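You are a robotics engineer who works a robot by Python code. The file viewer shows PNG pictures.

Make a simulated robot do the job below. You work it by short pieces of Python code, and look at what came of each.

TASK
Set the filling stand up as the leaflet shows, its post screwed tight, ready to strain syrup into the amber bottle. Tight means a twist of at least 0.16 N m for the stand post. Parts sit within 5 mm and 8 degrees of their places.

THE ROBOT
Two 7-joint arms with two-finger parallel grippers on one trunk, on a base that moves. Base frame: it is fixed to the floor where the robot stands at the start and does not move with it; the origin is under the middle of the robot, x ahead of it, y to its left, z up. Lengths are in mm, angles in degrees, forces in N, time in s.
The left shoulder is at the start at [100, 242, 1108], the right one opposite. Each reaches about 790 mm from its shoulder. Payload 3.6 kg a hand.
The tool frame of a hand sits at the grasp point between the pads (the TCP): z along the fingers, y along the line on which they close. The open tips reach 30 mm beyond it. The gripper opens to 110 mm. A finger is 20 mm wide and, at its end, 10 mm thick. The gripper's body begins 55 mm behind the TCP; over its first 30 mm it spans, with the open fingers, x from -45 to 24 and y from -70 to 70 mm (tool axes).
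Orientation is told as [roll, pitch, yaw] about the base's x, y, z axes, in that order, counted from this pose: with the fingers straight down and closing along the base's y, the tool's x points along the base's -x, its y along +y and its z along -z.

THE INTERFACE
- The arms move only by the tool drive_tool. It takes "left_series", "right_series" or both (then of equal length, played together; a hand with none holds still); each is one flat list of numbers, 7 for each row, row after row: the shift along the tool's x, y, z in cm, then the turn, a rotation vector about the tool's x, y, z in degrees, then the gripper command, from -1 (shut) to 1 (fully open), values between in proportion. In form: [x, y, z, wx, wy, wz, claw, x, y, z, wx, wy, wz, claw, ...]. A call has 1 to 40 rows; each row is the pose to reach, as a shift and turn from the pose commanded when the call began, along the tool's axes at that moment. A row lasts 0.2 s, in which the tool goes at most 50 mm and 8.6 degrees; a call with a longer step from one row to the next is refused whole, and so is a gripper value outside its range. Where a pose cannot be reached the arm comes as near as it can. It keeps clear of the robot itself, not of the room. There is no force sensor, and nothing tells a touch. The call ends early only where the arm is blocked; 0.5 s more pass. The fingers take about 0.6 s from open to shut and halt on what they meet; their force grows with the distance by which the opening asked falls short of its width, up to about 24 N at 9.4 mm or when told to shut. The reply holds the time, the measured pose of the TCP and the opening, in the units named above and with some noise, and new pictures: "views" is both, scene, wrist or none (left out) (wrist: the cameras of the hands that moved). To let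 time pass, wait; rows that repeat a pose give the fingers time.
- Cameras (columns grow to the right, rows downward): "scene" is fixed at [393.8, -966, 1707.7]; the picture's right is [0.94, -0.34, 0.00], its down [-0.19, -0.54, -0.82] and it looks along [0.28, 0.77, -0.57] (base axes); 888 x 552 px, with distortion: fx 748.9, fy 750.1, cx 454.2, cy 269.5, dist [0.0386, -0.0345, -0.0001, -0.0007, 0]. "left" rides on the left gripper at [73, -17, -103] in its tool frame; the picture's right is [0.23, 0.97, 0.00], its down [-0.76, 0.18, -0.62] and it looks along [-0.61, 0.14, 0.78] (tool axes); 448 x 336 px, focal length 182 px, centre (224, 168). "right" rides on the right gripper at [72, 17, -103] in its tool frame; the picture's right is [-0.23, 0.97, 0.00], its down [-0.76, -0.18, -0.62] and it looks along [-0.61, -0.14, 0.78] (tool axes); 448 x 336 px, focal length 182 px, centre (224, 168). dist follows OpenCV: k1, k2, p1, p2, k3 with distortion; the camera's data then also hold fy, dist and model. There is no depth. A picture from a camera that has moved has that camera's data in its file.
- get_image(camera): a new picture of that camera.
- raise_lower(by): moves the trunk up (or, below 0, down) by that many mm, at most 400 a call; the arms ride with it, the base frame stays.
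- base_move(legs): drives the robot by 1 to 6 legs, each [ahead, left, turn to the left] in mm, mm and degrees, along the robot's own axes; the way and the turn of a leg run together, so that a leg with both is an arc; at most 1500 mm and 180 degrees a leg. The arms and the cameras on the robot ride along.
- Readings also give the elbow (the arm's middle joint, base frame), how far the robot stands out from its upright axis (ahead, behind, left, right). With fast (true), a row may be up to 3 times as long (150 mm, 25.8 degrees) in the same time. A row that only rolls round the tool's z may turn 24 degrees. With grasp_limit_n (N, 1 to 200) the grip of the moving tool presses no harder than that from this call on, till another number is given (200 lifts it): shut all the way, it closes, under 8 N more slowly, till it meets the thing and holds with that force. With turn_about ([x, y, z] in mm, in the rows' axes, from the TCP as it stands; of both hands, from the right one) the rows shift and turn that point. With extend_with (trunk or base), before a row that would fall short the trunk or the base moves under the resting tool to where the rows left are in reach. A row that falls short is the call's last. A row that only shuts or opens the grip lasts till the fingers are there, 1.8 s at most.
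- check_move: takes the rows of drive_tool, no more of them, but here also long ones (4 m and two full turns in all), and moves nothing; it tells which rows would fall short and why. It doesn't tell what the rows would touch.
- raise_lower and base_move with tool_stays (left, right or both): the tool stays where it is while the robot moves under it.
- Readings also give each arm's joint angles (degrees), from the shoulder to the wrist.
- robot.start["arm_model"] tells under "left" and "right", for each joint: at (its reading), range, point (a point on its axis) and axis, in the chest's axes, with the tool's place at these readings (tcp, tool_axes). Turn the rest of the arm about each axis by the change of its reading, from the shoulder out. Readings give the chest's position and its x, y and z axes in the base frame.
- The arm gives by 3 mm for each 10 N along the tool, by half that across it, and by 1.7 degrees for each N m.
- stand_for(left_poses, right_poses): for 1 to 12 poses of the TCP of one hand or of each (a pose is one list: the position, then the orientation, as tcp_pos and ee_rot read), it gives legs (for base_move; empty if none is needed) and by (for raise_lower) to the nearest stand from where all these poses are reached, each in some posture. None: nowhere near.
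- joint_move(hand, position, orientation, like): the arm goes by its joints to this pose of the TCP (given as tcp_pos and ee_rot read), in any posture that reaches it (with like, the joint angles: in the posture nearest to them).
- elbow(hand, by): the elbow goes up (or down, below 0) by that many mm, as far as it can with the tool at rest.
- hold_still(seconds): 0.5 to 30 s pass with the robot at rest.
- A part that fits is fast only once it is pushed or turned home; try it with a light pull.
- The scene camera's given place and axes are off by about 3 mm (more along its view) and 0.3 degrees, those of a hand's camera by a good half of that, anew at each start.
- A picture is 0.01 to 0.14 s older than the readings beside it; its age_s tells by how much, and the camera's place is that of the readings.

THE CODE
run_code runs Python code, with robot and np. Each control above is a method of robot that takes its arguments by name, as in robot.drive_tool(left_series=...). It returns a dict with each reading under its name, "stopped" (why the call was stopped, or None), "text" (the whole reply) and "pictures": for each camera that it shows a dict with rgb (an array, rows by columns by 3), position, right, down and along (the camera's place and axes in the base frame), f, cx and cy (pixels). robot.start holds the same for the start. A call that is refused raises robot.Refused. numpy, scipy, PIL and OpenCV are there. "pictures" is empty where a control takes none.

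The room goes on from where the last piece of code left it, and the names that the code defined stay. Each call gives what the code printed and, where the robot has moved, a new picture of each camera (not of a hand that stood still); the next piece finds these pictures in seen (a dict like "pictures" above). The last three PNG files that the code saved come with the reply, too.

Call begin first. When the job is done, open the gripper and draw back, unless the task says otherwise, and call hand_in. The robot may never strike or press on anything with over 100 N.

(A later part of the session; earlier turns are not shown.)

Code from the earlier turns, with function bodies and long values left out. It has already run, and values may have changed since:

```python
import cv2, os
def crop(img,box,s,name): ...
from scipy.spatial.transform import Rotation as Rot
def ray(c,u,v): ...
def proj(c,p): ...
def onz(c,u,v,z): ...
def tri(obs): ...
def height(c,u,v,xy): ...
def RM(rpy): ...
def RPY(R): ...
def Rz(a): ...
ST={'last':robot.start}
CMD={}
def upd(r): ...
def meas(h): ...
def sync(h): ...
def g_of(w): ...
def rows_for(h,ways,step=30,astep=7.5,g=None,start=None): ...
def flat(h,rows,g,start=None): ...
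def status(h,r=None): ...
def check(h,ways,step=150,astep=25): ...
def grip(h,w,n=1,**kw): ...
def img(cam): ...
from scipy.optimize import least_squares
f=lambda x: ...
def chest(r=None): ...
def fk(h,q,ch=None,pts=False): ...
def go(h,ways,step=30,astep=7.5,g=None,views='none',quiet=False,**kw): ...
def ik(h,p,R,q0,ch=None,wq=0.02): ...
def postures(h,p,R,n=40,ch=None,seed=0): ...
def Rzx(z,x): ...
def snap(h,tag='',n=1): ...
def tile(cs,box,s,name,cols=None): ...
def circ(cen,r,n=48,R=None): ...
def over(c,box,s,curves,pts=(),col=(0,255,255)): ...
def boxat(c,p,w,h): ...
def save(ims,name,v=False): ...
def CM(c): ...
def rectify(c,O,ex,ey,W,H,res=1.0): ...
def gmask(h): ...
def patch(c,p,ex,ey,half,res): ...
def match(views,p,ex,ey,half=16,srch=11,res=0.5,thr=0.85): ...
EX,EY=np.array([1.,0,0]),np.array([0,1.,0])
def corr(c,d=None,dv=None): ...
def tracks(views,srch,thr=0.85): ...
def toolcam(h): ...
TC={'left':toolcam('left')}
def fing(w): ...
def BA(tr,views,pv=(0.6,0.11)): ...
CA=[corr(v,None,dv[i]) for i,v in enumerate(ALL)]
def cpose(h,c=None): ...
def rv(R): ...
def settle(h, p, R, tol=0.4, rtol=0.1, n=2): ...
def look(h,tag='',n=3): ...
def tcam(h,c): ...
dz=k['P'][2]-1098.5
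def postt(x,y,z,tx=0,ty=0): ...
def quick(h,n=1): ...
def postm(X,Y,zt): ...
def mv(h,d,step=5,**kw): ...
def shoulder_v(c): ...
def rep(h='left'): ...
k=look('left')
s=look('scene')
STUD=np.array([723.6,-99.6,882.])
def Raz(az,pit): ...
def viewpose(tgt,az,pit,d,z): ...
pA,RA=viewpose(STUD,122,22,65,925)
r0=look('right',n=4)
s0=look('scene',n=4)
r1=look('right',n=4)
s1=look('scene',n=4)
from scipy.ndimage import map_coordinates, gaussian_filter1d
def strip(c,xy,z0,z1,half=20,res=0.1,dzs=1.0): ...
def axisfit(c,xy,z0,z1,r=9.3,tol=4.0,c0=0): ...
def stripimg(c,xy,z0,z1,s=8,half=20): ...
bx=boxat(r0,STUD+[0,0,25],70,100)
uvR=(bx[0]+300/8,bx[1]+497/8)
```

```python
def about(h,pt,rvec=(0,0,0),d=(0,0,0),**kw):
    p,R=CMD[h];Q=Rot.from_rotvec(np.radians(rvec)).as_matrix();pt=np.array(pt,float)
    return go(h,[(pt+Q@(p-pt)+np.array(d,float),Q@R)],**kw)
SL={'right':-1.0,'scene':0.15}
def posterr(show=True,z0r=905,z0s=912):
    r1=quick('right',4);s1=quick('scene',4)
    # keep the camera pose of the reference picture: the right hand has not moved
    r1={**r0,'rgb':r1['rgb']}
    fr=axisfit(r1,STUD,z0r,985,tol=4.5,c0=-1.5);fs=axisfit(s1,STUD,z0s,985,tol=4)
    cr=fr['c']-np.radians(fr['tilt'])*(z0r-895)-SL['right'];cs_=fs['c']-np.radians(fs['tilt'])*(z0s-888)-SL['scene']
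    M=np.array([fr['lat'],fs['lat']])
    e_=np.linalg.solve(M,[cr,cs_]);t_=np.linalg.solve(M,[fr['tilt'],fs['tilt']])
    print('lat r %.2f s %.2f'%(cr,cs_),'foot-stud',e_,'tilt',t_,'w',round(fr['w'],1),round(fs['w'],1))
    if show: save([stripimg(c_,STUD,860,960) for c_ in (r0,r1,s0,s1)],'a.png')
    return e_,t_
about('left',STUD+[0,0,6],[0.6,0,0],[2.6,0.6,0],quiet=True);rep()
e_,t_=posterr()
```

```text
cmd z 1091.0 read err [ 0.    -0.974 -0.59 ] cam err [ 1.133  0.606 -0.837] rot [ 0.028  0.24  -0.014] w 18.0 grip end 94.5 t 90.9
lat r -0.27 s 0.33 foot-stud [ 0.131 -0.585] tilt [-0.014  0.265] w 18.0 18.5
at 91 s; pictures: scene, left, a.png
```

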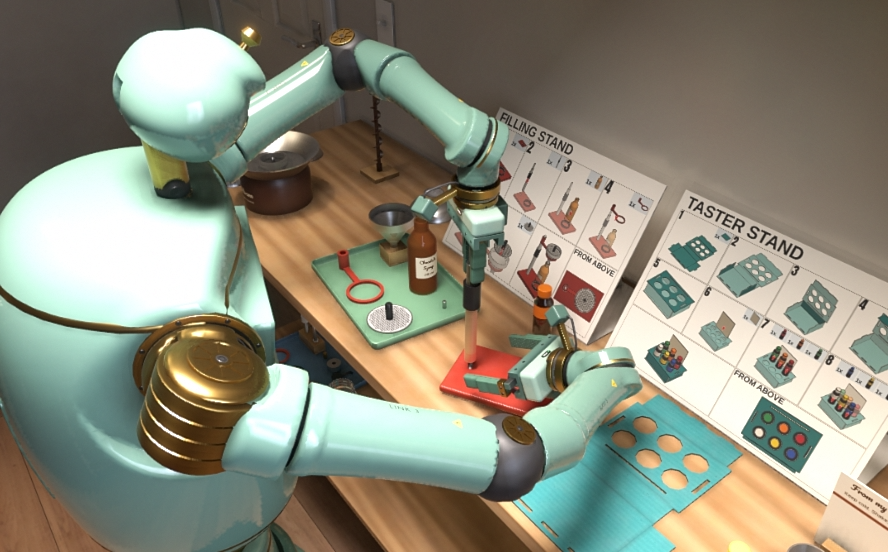

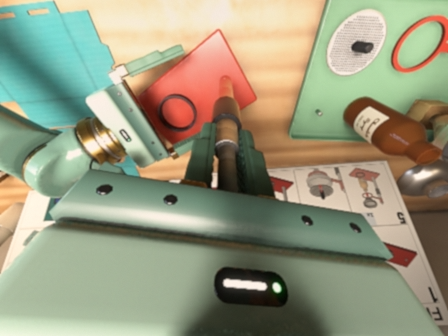

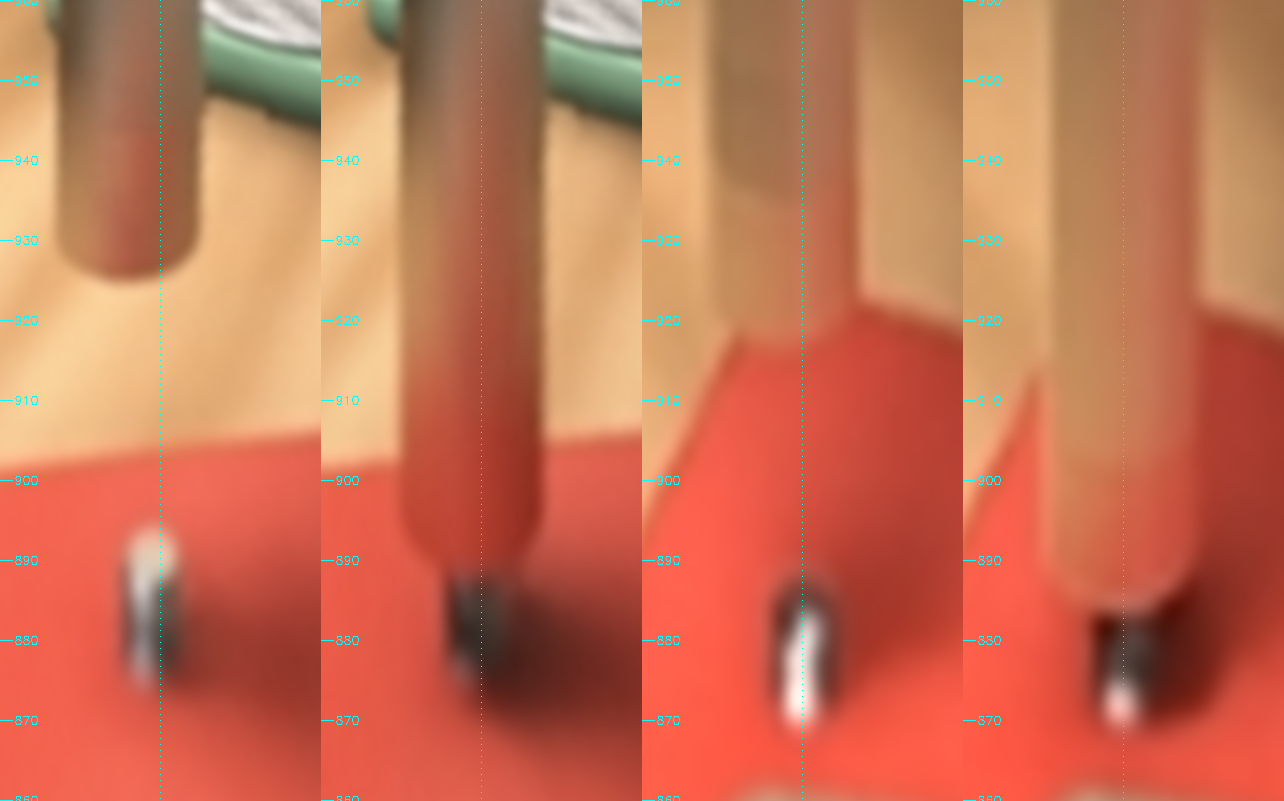

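```python
def gripz(s1=None,n=4,xy=None):
    s1=s1 or quick('scene',n)
    im,ls,zs,lat=strip(s1,STUD if xy is None else xy,950,1030,half=4,res=0.5,dzs=0.1)
    g=im[...,0].mean(1);d=gaussian_filter1d(g,6,order=1);i=d.argmax()
    return float(zs[i])
z_ref=gripz();c_ref=CMD['left'][0][2];print(z_ref)
mv('left',[-0.1,0.4,-2],quiet=True);e_,t_=posterr(False)
for i in range(9):
    gz=gripz();lag=(gz-z_ref)-(CMD['left'][0][2]-c_ref)
    print('cmd %.1f post drop %.2f lag %.2f'%(CMD['left'][0][2],z_ref-gz,lag))
    if lag>1.5: break
    mv('left',[0,0,-2],quiet=True)
rep();e_,t_=posterr()
```

```text
991.3000000000352
lat r -1.02 s 0.17 foot-stud [-0.295 -1.256] tilt [0.037 0.217] w 18.0 18.4
cmd 1089.0 post drop 1.80 lag 0.20
cmd 1087.0 post drop 3.80 lag 0.20
cmd 1085.0 post drop 5.90 lag 0.10
cmd 1083.0 post drop 6.60 lag 1.40
cmd 1081.0 post drop 9.90 lag 0.10
cmd 1079.0 post drop 12.30 lag -0.30
cmd 1077.0 post drop 13.30 lag 0.70
cmd 1075.0 post drop 13.40 lag 2.60
cmd z 1075.0 read err [-0.5    1.126  2.01 ] cam err [-0.588 -0.096  2.714] rot [-0.235  0.213 -0.113] w 18.0 grip end 92.5 t 95.0
lat r -0.04 s 0.34 foot-stud [ 0.231 -0.344] tilt [-0.102  0.155] w 18.2 18.4
at 95 s; pictures: scene, left, a.png
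```

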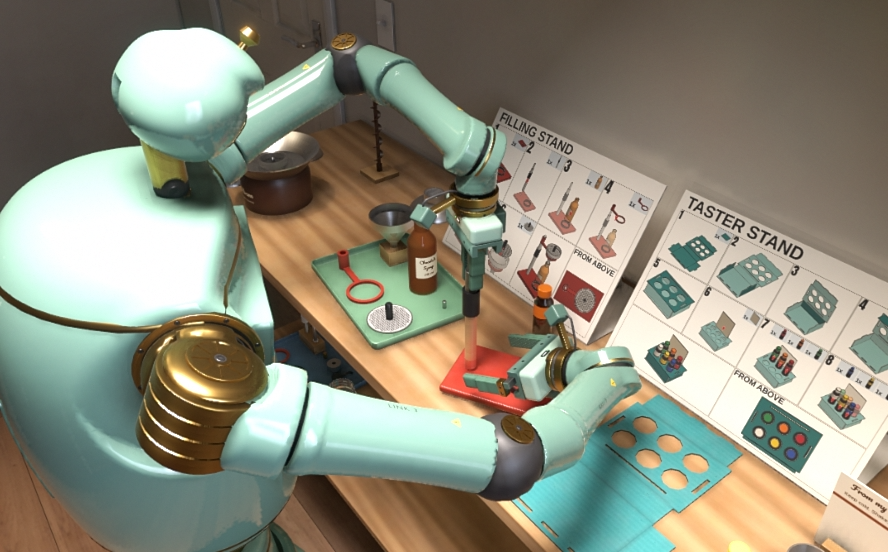

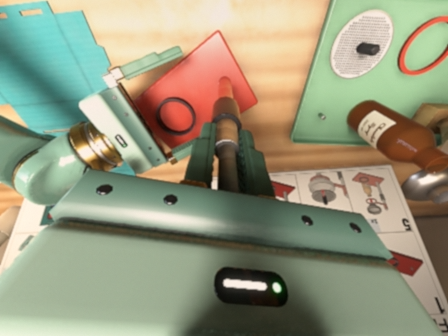

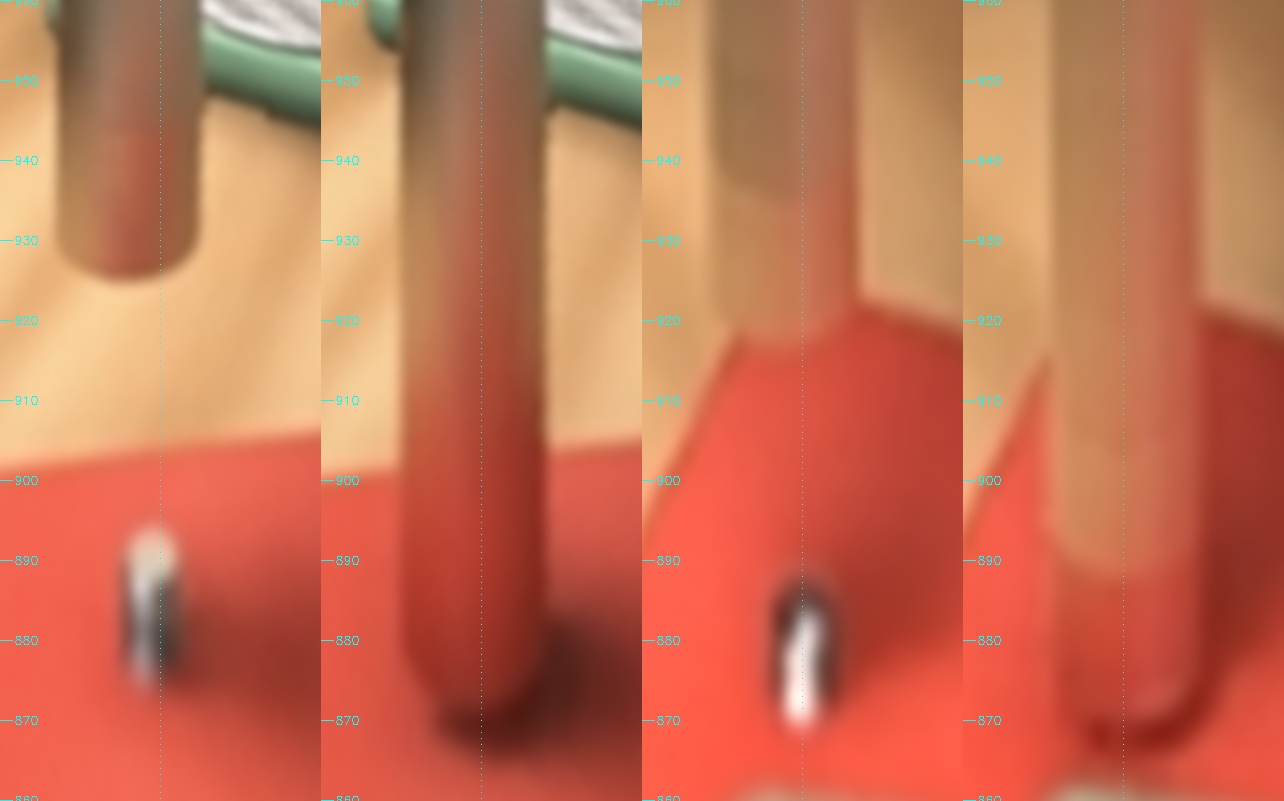

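```python
def baseshift(s1,ref=None):
    ref=ref or s0
    out=[]
    for p in ([662,-122,868.],[745.4,-37.7,868.]):
        S=patch(s1,np.array(p),EX,EY,18,0.5)[0];T=patch(ref,np.array(p),EX,EY,10,0.5)[0]
        m=cv2.matchTemplate(S,T,cv2.TM_CCOEFF_NORMED);_,mx,_,(x,y)=cv2.minMaxLoc(m)
        out+=[x*0.5-8,y*0.5-8,round(mx,2)]
    return out
def roll(h,a,dz=0,astep=12,**kw):
    # clockwise seen from above for a>0, about the vertical through the commanded TCP
    p,R=CMD[h];n=int(np.ceil(abs(a)/60))
    return go(h,[(p+[0,0,dz*i/n],Rz(-a*i/n)@R) for i in range(1,n+1)],astep=astep,quiet=True,**kw)
TOT=0
def state():
    s1=quick('scene',4);gz=gripz(s1);k=quick('left')
    f=axisfit(s1,STUD,900,975,tol=4)
    print('turn %d'%TOT,'post z %.2f'%gz,'cmd z %.1f'%CMD['left'][0][2],'tcp err',(k['P']+meas('left')[0])/2-CMD['left'][0],'rot',rv(k['RR']@CMD['left'][1].T),'w',ST['last']['left_width'],'tilt %.2f'%f['tilt'],'ge %.1f'%shoulder_v(k),'base',baseshift(s1))
    return s1,k
def roll(h,a,dz=0,astep=8,**kw):
    p,R=CMD[h];n=int(np.ceil(abs(a)/60))
    return go(h,[(p+[0,0,dz*i/n],Rz(-a*i/n)@R) for i in range(1,n+1)],astep=astep,quiet=True,**kw)
state()
for i in range(3):
    r=roll('left',45);TOT+=45;s1,k=state()
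    if r['odd']: break
save([over(tcam('left',k),(180,50,270,200),7,postt(0,0,dz+9)),stripimg(s1,STUD,860,991.2)],'a.png') if False else save([over(tcam('left',k),(180,50,270,200),7,postt(0,0,dz+9))],'a.png')
```

```text
turn 0 post z 978.00 cmd z 1075.0 tcp err [-0.544  0.515  2.362] rot [-0.235  0.213 -0.113] w 18.0 tilt 0.03 ge 92.5 base [0.0, 0.0, 1.0, -6.5, -5.5, 0.83]
turn 45 post z 977.90 cmd z 1075.0 tcp err [-1.13  -0.969  1.667] rot [-0.308  0.304  0.219] w 18.0 tilt 0.17 ge 93.1 base [0.0, 0.0, 1.0, -6.5, -5.0, 0.85]
turn 90 post z 977.70 cmd z 1075.0 tcp err [-1.916 -1.816  1.092] rot [-0.049  0.468 -0.106] w 18.0 tilt -0.12 ge 93.8 base [0.0, 0.0, 1.0, -6.0, -4.5, 0.84]
turn 135 post z 979.00 cmd z 1075.0 tcp err [-2.323  1.243  1.107] rot [ 0.19   0.674 -0.046] w 18.2 tilt -0.04 ge 94.5 base [0.5, 2.0, 1.0, -5.5, -4.0, 0.83]
at 99 s; pictures: scene, left, a.png
```

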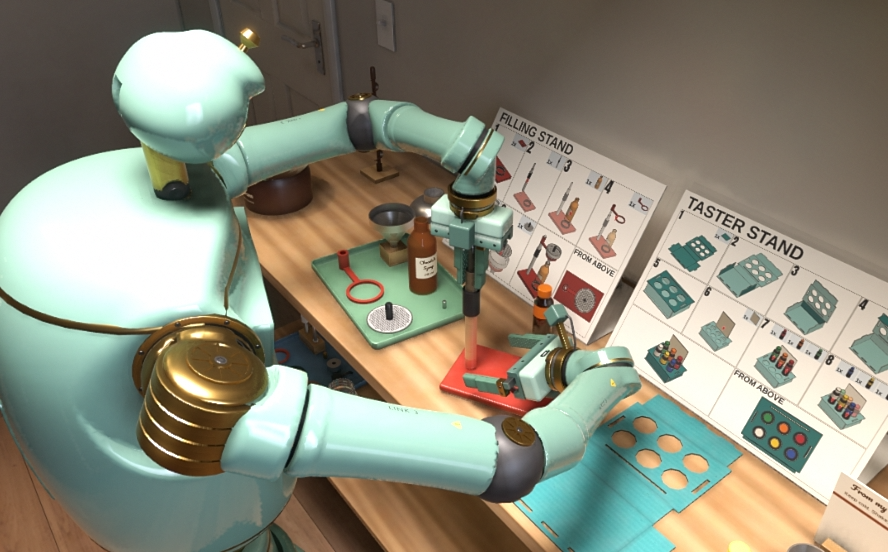

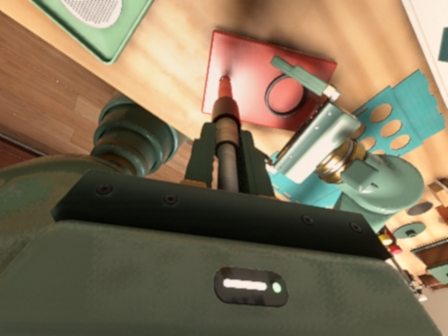

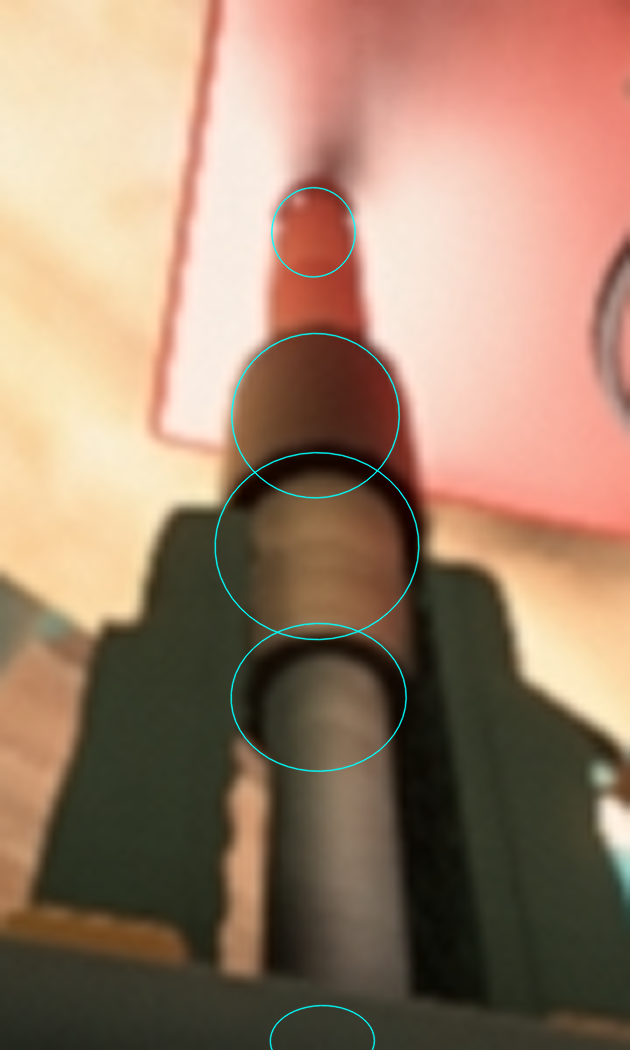

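```python
CUP=np.array([795.7,-168.0])
def cupm(xy,ro=35,ri=30,z0=869,z1=880): return [circ([*xy,z1],ro),circ([*xy,z1],ri),circ([*xy,z0],ro)]
vs=[CA[9],CA[10],CA[3],CA[13],CA[0]]
ims=[over(v,boxat(v,[*CUP,875],64,64),7,cupm(CUP)) for v in vs]+[over(k,boxat(k,[*CUP,875],64,64),7,cupm(CUP))]
save([np.hstack(ims[:3]),np.hstack(ims[3:])],'a.png',True)
print(meas('right'),k['P'])
```

```text
(array([ 757.5, -157.2,  926.4]), array([[-0.197,  0.847, -0.494],
       [ 0.315,  0.531,  0.786],
       [ 0.928, -0.001, -0.371]])) [ 723.954  -98.666 1076.594]
at 99 s; pictures: a.png
```

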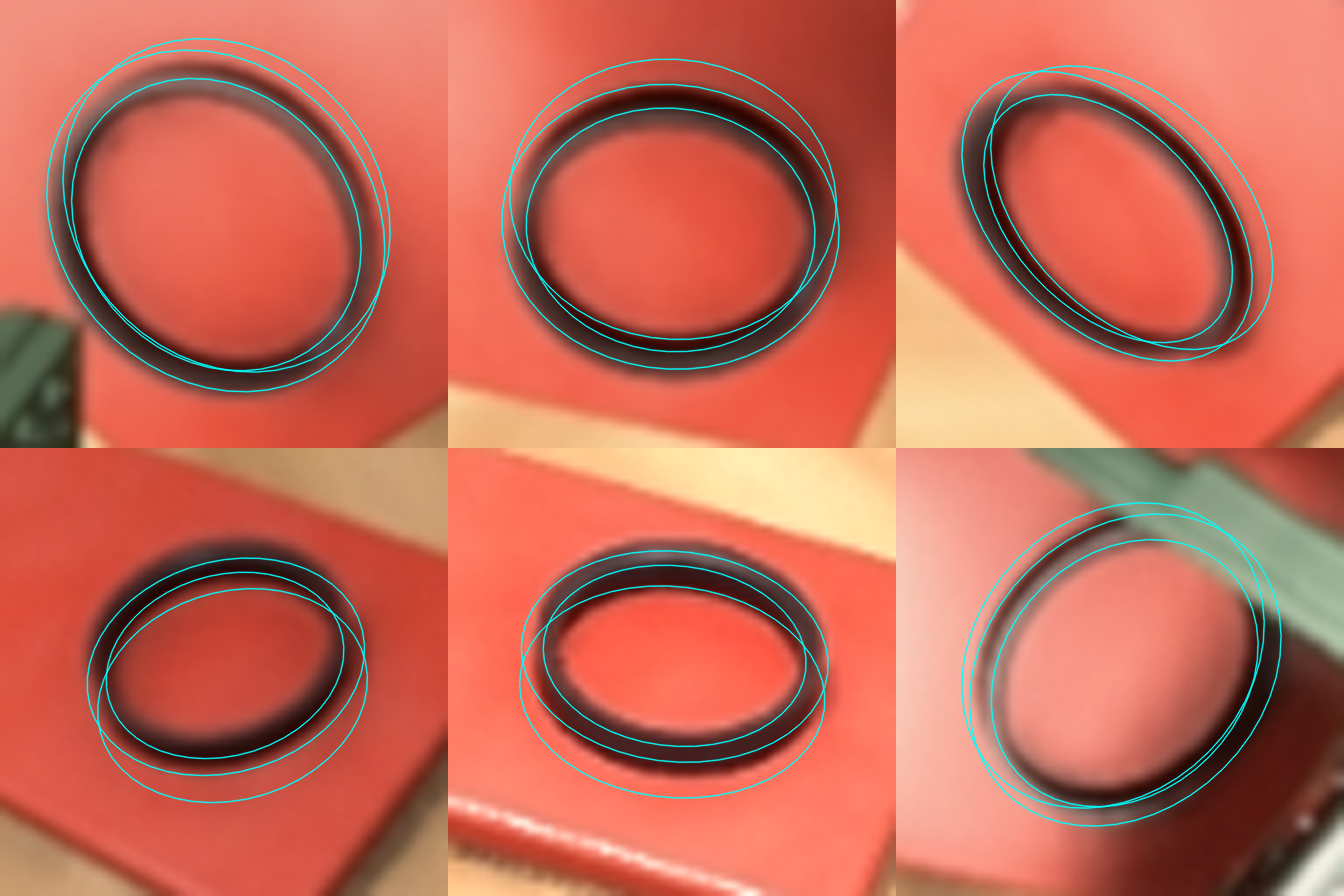

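```python
def ring_edges(c,xy,z,rin=(22,32),rout=(31,44),chan=lambda im:im[...,0]):
    th=np.radians(np.arange(0,360,8));rs=np.arange(15,50,0.1)
    Pw=np.array([*xy,z])+rs[None,:,None]*np.stack([np.cos(th),np.sin(th),0*th],1)[:,None,:]
    uv=proj(c,Pw.reshape(-1,3)).reshape(len(th),len(rs),2)
    g=map_coordinates(chan(c['rgb'].astype(float)),[uv[...,1]-.5,uv[...,0]-.5],order=3,mode='nearest')
    d=gaussian_filter1d(g,3,axis=1,order=1);I=[];Oo=[]
    for i in range(len(th)):
        m=np.where((rs>rin[0])&(rs<rin[1]))[0];I.append(uv[i,m[d[i,m].argmin()]])
        m=np.where((rs>rout[0])&(rs<rout[1]))[0];Oo.append(uv[i,m[d[i,m].argmax()]])
    return np.array(I),np.array(Oo)
def rays(c,uv): return np.array([ray(c,*x)[1] for x in uv])
def rad_at(c,D,xy,z): 
    o=c['position'];return np.linalg.norm((o+D*((z-o[2])/D[:,2])[:,None])[:,:2]-xy,axis=1)
vs=[CA[9],CA[10],CA[3],CA[8],CA[0],CA[5],CA[11]]
E=[[rays(v,x) for x in ring_edges(v,CUP,880)] for v in vs]
def fcup(x):
    out=[]
    for v,(I,Oo) in zip(vs,E):
        out.append(np.maximum(rad_at(v,I,x[:2],x[2]),rad_at(v,I,x[:2],x[3]))-x[4])
        out.append(np.minimum(rad_at(v,Oo,x[:2],x[2]),rad_at(v,Oo,x[:2],x[3]))-x[5])
    return np.concatenate(out)
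s=least_squares(fcup,[*CUP,875,884,29,35],loss='cauchy',f_scale=0.5);print(s.x,np.median(np.abs(s.fun)))
CUPFIT=s.x
ims=[over(v,boxat(v,[*CUP,878],64,64),7,cupm(s.x[:2],s.x[5],s.x[4],s.x[2],s.x[3])) for v in vs[:5]+[k]]
save([np.hstack(ims[:3]),np.hstack(ims[3:])],'a.png',True)
```

```text
[ 796.958 -168.715  874.953  883.086   28.417   33.088] 0.378721716362719
at 99 s; pictures: a.png
```

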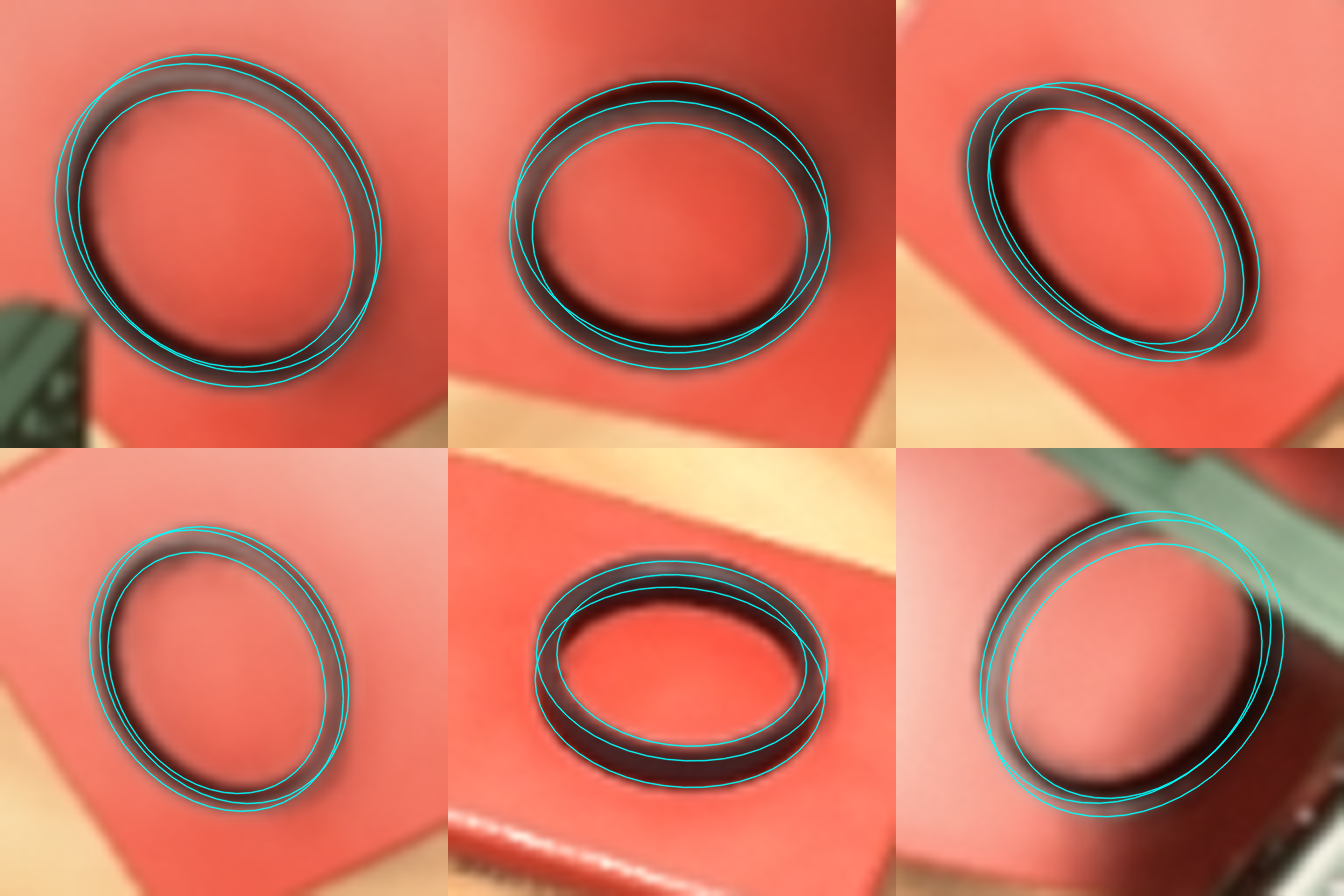

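```python
CUP=np.array([797.2,-167.5])
Rh=Raz(90,50)
def holdpose(z): 
    off=Rh@np.array([-10,0,30.]); return np.array([*CUP,z])-off
print(holdpose(877))
check('right',[(holdpose(910),Rh),(holdpose(877),Rh)])
go('right',[([775,-185,945],Raz(112,30)),(holdpose(900),Rh)],step=15,g=g_of(86))
r1=look('right');s1=look('scene');k=look('left')
def fingw(h,c,w): return [(c['RR']@x.T).T+c['P'] for x in fing(w)]
fw=fingw('right',r1,ST['last']['right_width'])
save([over(r1,(130,70,320,220),4,cupm(CUP,33.3,28.5,875,884)+fw),over(s1,boxat(s1,[*CUP,900],100,100),6,cupm(CUP,33.3,28.5,875,884)+fw)],'a.png')
save([over(k,boxat(k,[*CUP,890],100,100),7,cupm(CUP,33.3,28.5,875,884)+fw)],'b.png')
```

```text
[ 797.2   -179.123  906.409]
every row is in reach
right pos [796.3, -179.2, 929.9] rot [-0.4, 40.1, -90.1] w 86.0 J [85.2, 26.9, -96.6, 83.3, -84.5, 52.7, -60.4] elb [628.1, -521.1, 1145.1] stop None t 101.3
   err [-0.9   -0.077  0.491] [0.1   0.306 0.157] ["right joints allow a turn about the tool's z of: [280.0, -110.0]"]
at 103 s; pictures: scene, right, a.png, b.png
```

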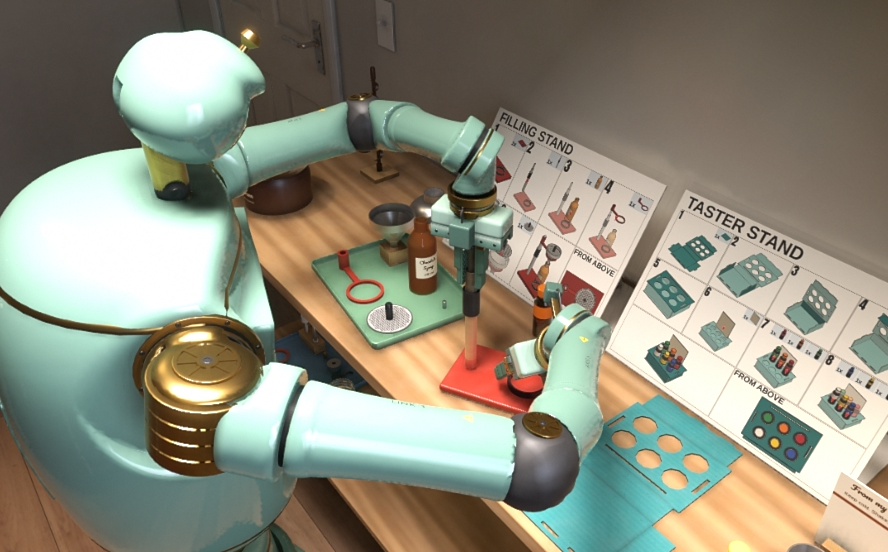

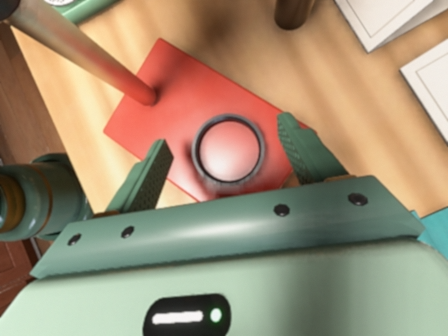

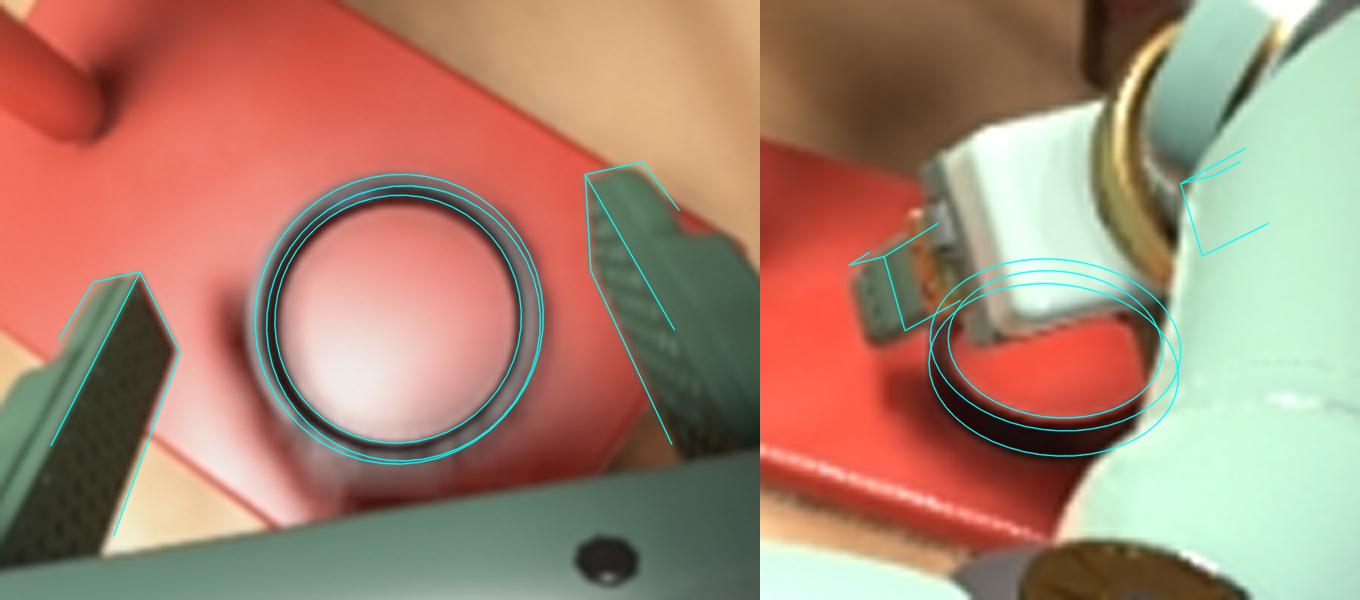

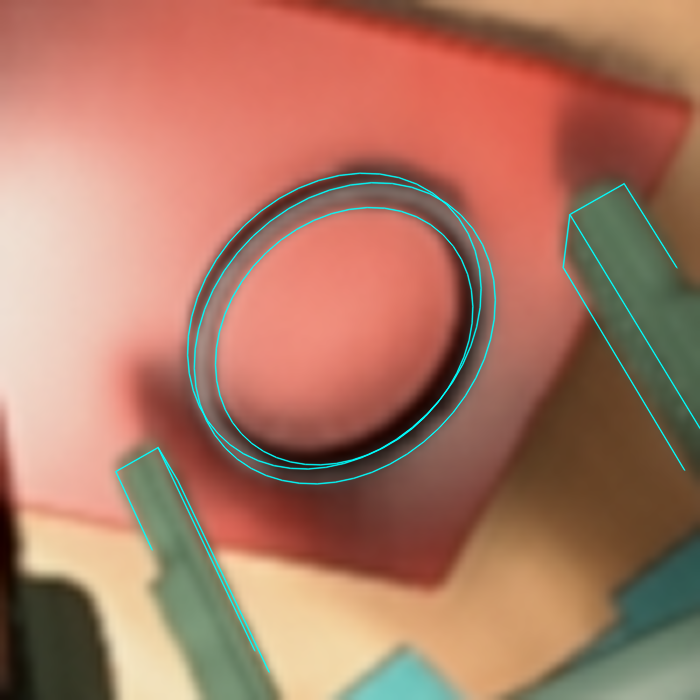

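```python
CUP=np.array([796.8,-167.5])
go('right',[(holdpose(882),Rh)],step=6)
print(cpose('right')[0]-CMD['right'][0])
go('right',[(holdpose(877),Rh)],step=3)
print(cpose('right')[0]-CMD['right'][0])
grip('right',0,1,grasp_limit_n=7)
grip('right',0,2,grasp_limit_n=200)
r1=look('right');s1=look('scene');k=look('left');status('right')
fw=fingw('right',r1,ST['last']['right_width'])
save([over(r1,(130,70,320,220),4,cupm(CUP,33.3,28.5,875,884)+fw),over(k,boxat(k,[*CUP,890],100,100),6,cupm(CUP,33.3,28.5,875,884)+fw)],'a.png')
_=state()
```

```text
right pos [795.2, -178.5, 912.7] rot [-0.3, 40.2, -89.9] w 86.0 J [83.2, 26.1, -96.7, 81.6, -84.5, 51.6, -61.8] elb [627.3, -522.9, 1131.9] stop None t 103.9
   err [-1.6    0.623  1.291] [0.2   0.23  0.293] ["right joints allow a turn about the tool's z of: [280.0, -110.0]"]
[-2.097  0.955  0.776]
right pos [796.0, -177.4, 907.2] rot [-0.3, 40.2, -89.9] w 86.0 J [82.7, 25.9, -96.7, 81.1, -84.5, 51.3, -62.3] elb [625.9, -519.3, 1132.0] stop None t 104.6
   err [-0.8    1.723  0.791] [0.2   0.23  0.293] ["right joints allow a turn about the tool's z of: [240.0, -110.0]"]
[-2.035  1.199  1.904]
width 65.7 None
width 65.6 None
right pos [796.2, -178.0, 907.4] rot [-0.1, 40.1, -89.8] w 65.6 J [82.8, 25.9, -96.8, 81.2, -84.8, 51.2, -61.9] elb [625.9, -519.3, 1132.0] stop None t 108.4
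turn 135 post z 979.00 cmd z 1075.0 tcp err [-2.364  1.138  1.05 ] rot [-0.08   0.649 -0.161] w 18.3 tilt -0.08 ge 94.7 base [0.5, 2.0, 0.99, -4.0, -2.5, 0.81]
at 108 s; pictures: scene, right, a.png
```

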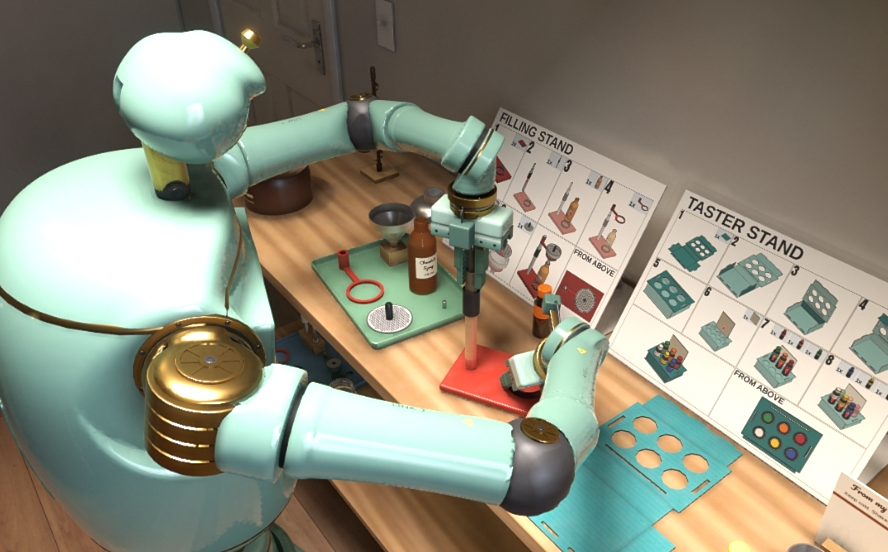

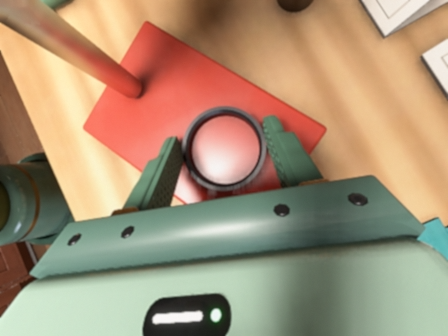

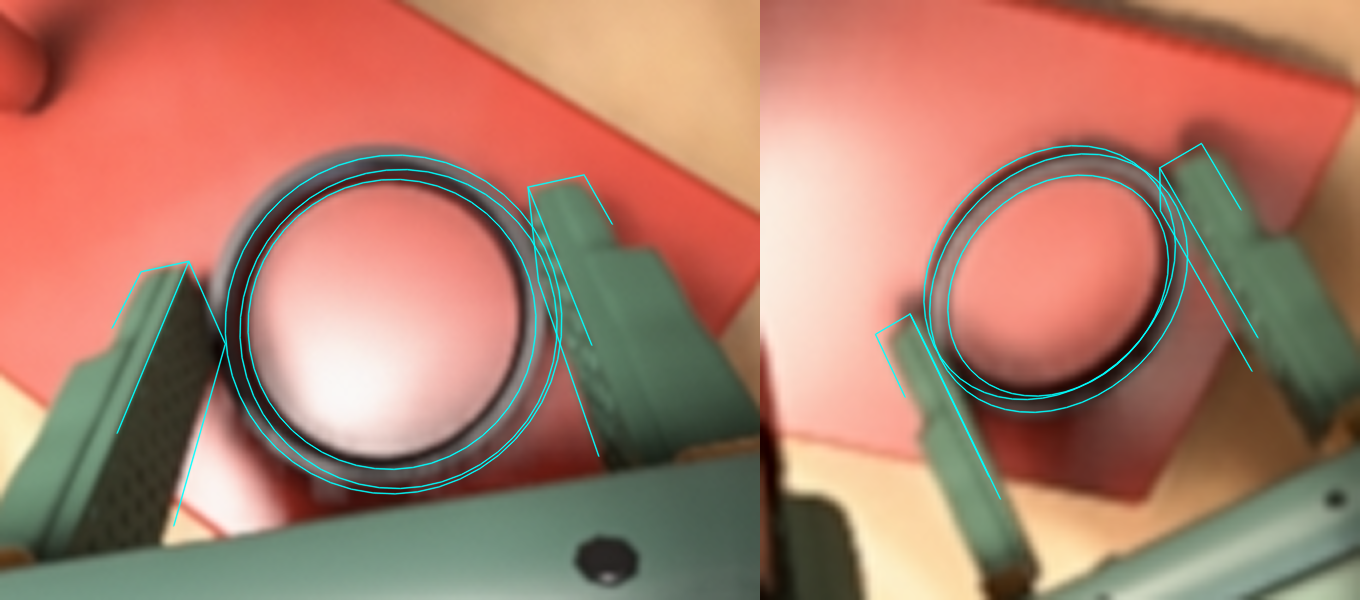

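```python
grip('left',28,3)
s1,k=state()
print(k['P'],meas('left')[0],CMD['left'][0])
ZT=lambda gz: gz+138
dz=k['P'][2]-ZT(gripz(s1))
save([over(tcam('left',k),(180,50,270,200),7,postt(0,0,dz))],'a.png')
r1=quick('right',3)
print(axisfit(r1,STUD,905,985,tol=5),axisfit(s1,STUD,905,975,tol=4))
```

```text
width 28.2 None
turn 135 post z 979.00 cmd z 1075.0 tcp err [-0.638 -0.163 -0.099] rot [-0.04  -0.015 -0.203] w 28.2 tilt -0.13 ge 88.8 base [0.5, 2.0, 1.0, -4.5, -3.5, 0.81]
[ 725.323 -100.278 1074.681] [ 725.4 -101.3 1075.1] [ 726.    -100.626 1074.99 ]
{'c': np.float64(1.84255141973803), 'tilt': np.float64(0.08734533412262714), 'w': np.float64(18.146873716012397), 'w1': np.float64(19.112758468688085), 'lat': array([0.696, 0.718])} {'c': np.float64(0.6854266844929207), 'tilt': np.float64(-0.2330706284832083), 'w': np.float64(19.000862514361515), 'w1': np.float64(19.009727966448825), 'lat': array([ 0.934, -0.358])}
at 109 s; pictures: scene, left, a.png
```

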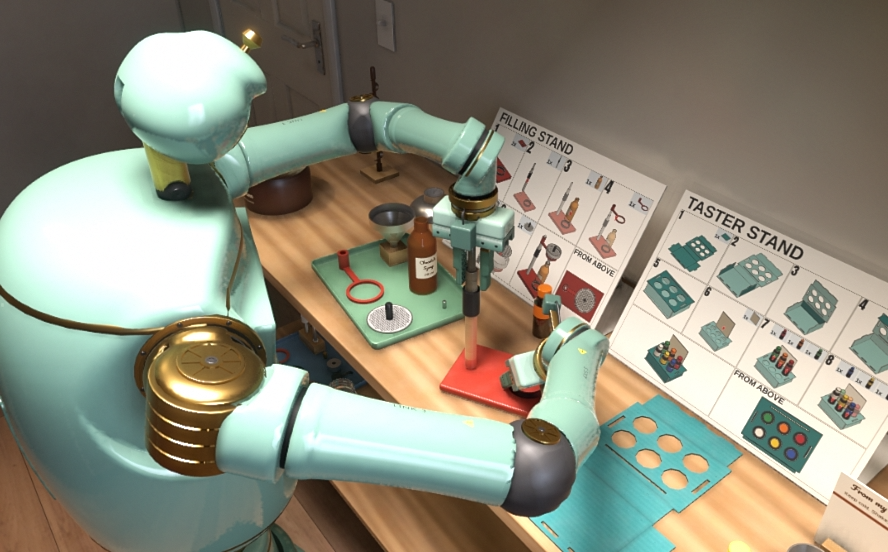

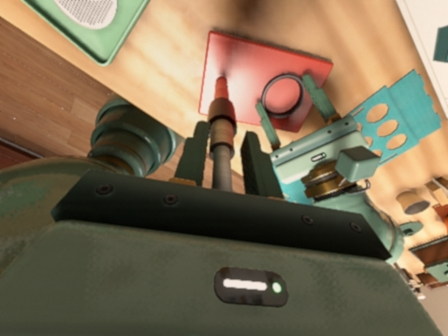

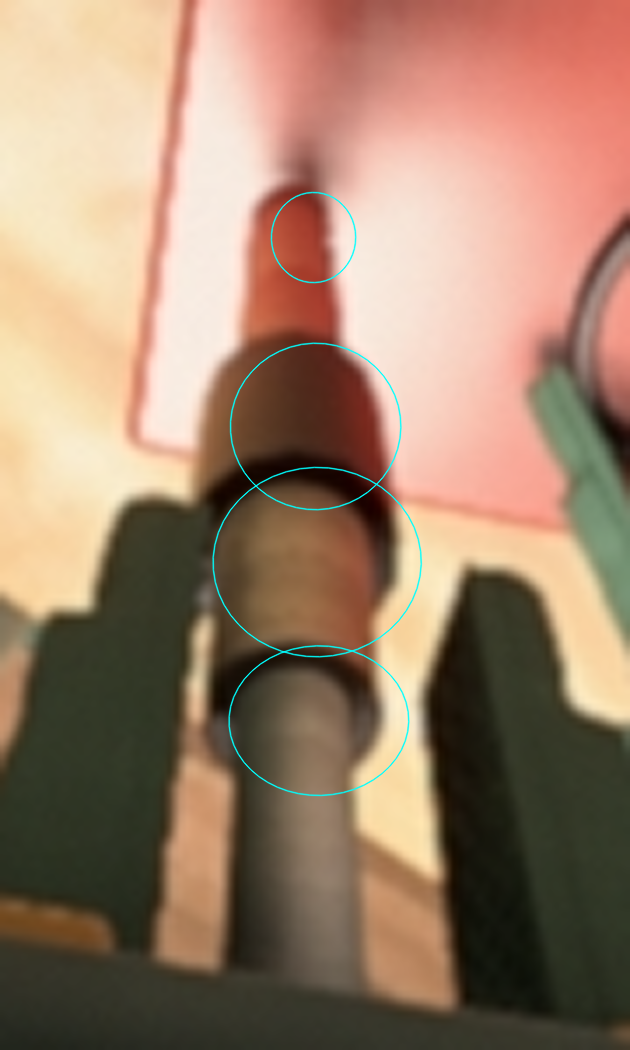

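```python
FL=np.diag([1.,-1,-1])
def tcam_up(h,c):
    # the hand camera in a z-up copy of the tool frame (x, -y, -z)
    k=corr(TC[h]);o=dict(k);o['rgb']=c['rgb']
    for a_ in ['position','right','down','along']: o[a_]=FL@k[a_]
    return o
def latoff(k,zt):
    # zt: tool z of the post's top. lateral offset (tool frame vector, value) at the black grip and the lower shaft
    tk=tcam_up('left',k)
    f=axisfit(tk,[0,0],-(zt+122),-(zt+95),r=13,tol=5)
    c_=f['c']+np.radians(f['tilt'])*13
    return np.array([f['lat'][0],-f['lat'][1],0]),c_,f['w']
grip('left',42,2)
go('left',[(CMD['left'][0]+[-1.5,2.8,0],CMD['left'][1])],quiet=True)
Ms=[]
for i in range(6):
    if i: r=roll('left',-45)
    k=quick('left',2);l,c_,w=latoff(k,CMD['left'][0][2]-1117)
    lw=(CMD['left'][1]@l)[:2];Ms.append((*lw,c_));print(RPY(CMD['left'][1]),lw,round(c_,2),round(w,1),'tcp err',(k['P']+meas('left')[0])/2-CMD['left'][0],'rot',rv(k['RR']@CMD['left'][1].T),ST['last']['left_joint angles'])
    if i and r['odd']: break
Ms=np.array(Ms);A=np.c_[Ms[:,:2],np.ones(len(Ms))];sol=np.linalg.lstsq(A,Ms[:,2],rcond=None)[0];print(sol,A@sol-Ms[:,2])
save([over(tcam('left',k),(180,50,270,200),7,postt(0,0,CMD['left'][0][2]-1117))],'a.png')
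```

```text
width 42.2 None
[   0.6    0.  -135. ] [-0.858  0.513] 0.54 27.2 tcp err [-0.3   -0.488  0.795] rot [-0.138 -0.046 -0.094] [96.0, 23.7, -78.0, 102.2, 135.3, -125.9, -12.5]
[  0.6   0.  -90. ] [-0.97  -0.244] 0.62 27.5 tcp err [-0.287 -1.134 -0.666] rot [ 0.028 -0.116 -0.024] [103.4, 24.4, -87.3, 102.2, 134.0, -114.9, 26.1]
[  0.6   0.  -45. ] [-0.513 -0.858] 0.31 26.8 tcp err [ 0.126 -0.434  0.769] rot [ 0.028 -0.169  0.007] [111.7, 23.9, -96.3, 102.1, 135.3, -105.6, 65.3]
[0.6 0.  0. ] [ 0.244 -0.97 ] 0.46 24.7 tcp err [ 0.677 -1.849  0.028] rot [0.088 0.109 0.036] [119.7, 22.0, -106.4, 101.4, 137.7, -95.4, 103.3]
[ 0.6  0.  45. ] [ 0.858 -0.513] 0.74 25.0 tcp err [-1.868 -1.255  0.374] rot [ 0.145  0.122 -0.094] [127.6, 19.2, -116.3, 101.4, 141.3, -85.2, 140.4]
[ 0.6  0.  90. ] [0.97  0.244] 0.33 27.3 tcp err [-0.614 -0.521  1.003] rot [-0.075  0.108  0.068] [137.3, 13.5, -129.3, 101.2, 148.9, -72.2, 173.2]
[-0.004  0.012  0.506] [-0.022 -0.117  0.184  0.03  -0.248  0.173]
at 119 s; pictures: scene, left, a.png
```

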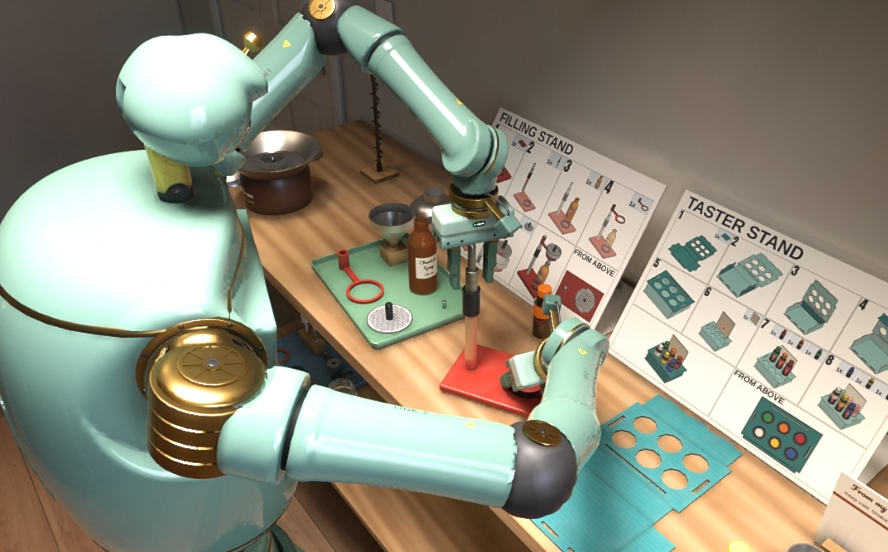

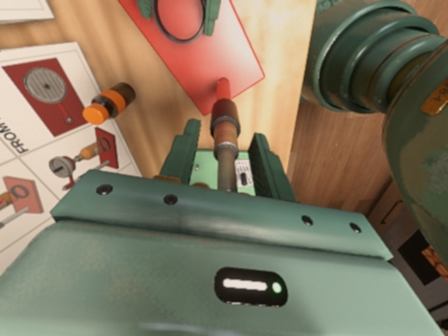

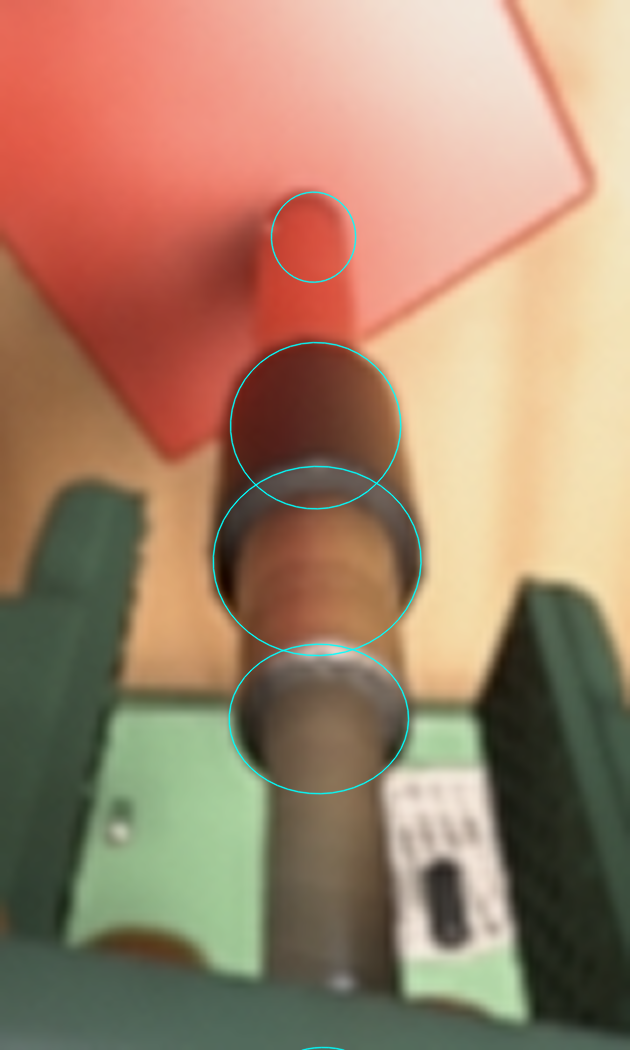

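```python
AX=CMD['left'][0][:2].copy();print(AX)
go('left',[([*AX,1069],RM([0,0,80]))],step=4,quiet=True)
k=quick('left',2);print(latoff(k,1069-1117))
grip('left',0,1,grasp_limit_n=7);grip('left',0,2,grasp_limit_n=200)
mv('left',[0,0,-1],quiet=True)
def state():
    s1=quick('scene',4);gz=gripz(s1);k=quick('left')
    f=axisfit(s1,STUD,900,975,tol=4)
    print('turn %d'%TOT,'post z %.2f'%gz,'cmd z %.1f'%CMD['left'][0][2],'tcp err',np.round((k['P']+meas('left')[0])/2-CMD['left'][0],1),'rot',np.round((rv(k['RR']@CMD['left'][1].T)+rv(meas('left')[1]@CMD['left'][1].T))/2,2),'w',ST['last']['left_width'],'c %.2f tilt %.2f'%(f['c'],f['tilt']),'base',baseshift(s1)[:2])
    return s1,k
state()
for i in range(7):
    r=roll('left',45,-0.15);TOT+=45;s1,k=state()
    if r['odd']: break
status('left')
```

```text
[724.5   -97.826]
(array([-0.244, -0.97 ,  0.   ]), np.float64(-0.3290180124665908), np.float64(26.794110161145795))
width 18.9 None
width 18.6 None
turn 135 post z 979.00 cmd z 1068.0 tcp err [-0.1 -0.1  2.2] rot [-0.04  0.11 -0.17] w 18.6 c 0.62 tilt -0.09 base [0.5, 2.0]
turn 180 post z 978.90 cmd z 1067.8 tcp err [ 0.3 -0.4  1.7] rot [-0.02 -0.02  0.13] w 18.6 c 0.62 tilt -0.18 base [0.5, 2.0]
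turn 225 post z 978.80 cmd z 1067.7 tcp err [ 0.5 -1.   2.4] rot [ 0.03 -0.09 -0.01] w 18.6 c 0.62 tilt -0.25 base [0.5, 2.0]
turn 270 post z 978.70 cmd z 1067.5 tcp err [ 0.1 -0.8  1.8] rot [-0.06 -0.01  0.1 ] w 18.6 c 0.54 tilt -0.09 base [0.5, 2.0]
turn 315 post z 978.40 cmd z 1067.4 tcp err [-1.1 -0.9  1.3] rot [-0.03 -0.08  0.05] w 18.6 c 0.62 tilt -0.15 base [0.5, 2.0]
turn 360 post z 978.40 cmd z 1067.2 tcp err [-1.4 -1.5  1.3] rot [ 0.03  0.06 -0.04] w 18.6 c 0.65 tilt -0.12 base [0.5, 2.0]
turn 405 post z 978.00 cmd z 1067.1 tcp err [-1.2 -0.5  2.4] rot [ 0.14 -0.03  0.2 ] w 18.6 c 0.62 tilt -0.14 base [0.5, 2.0]
turn 450 post z 977.70 cmd z 1066.9 tcp err [-1.1 -0.1  2.7] rot [ 0.01 -0.03 -0.03] w 18.6 c 0.57 tilt -0.07 base [0.5, 2.0]
left pos [724.1, -98.0, 1070.4] rot [-0.1, 0.0, 125.0] w 18.6 J [89.8, 21.9, -70.6, 102.2, 138.4, -137.5, -104.6] elb [637.5, 166.3, 1172.2] stop None t 133.2
at 133 s; pictures: scene, left
```

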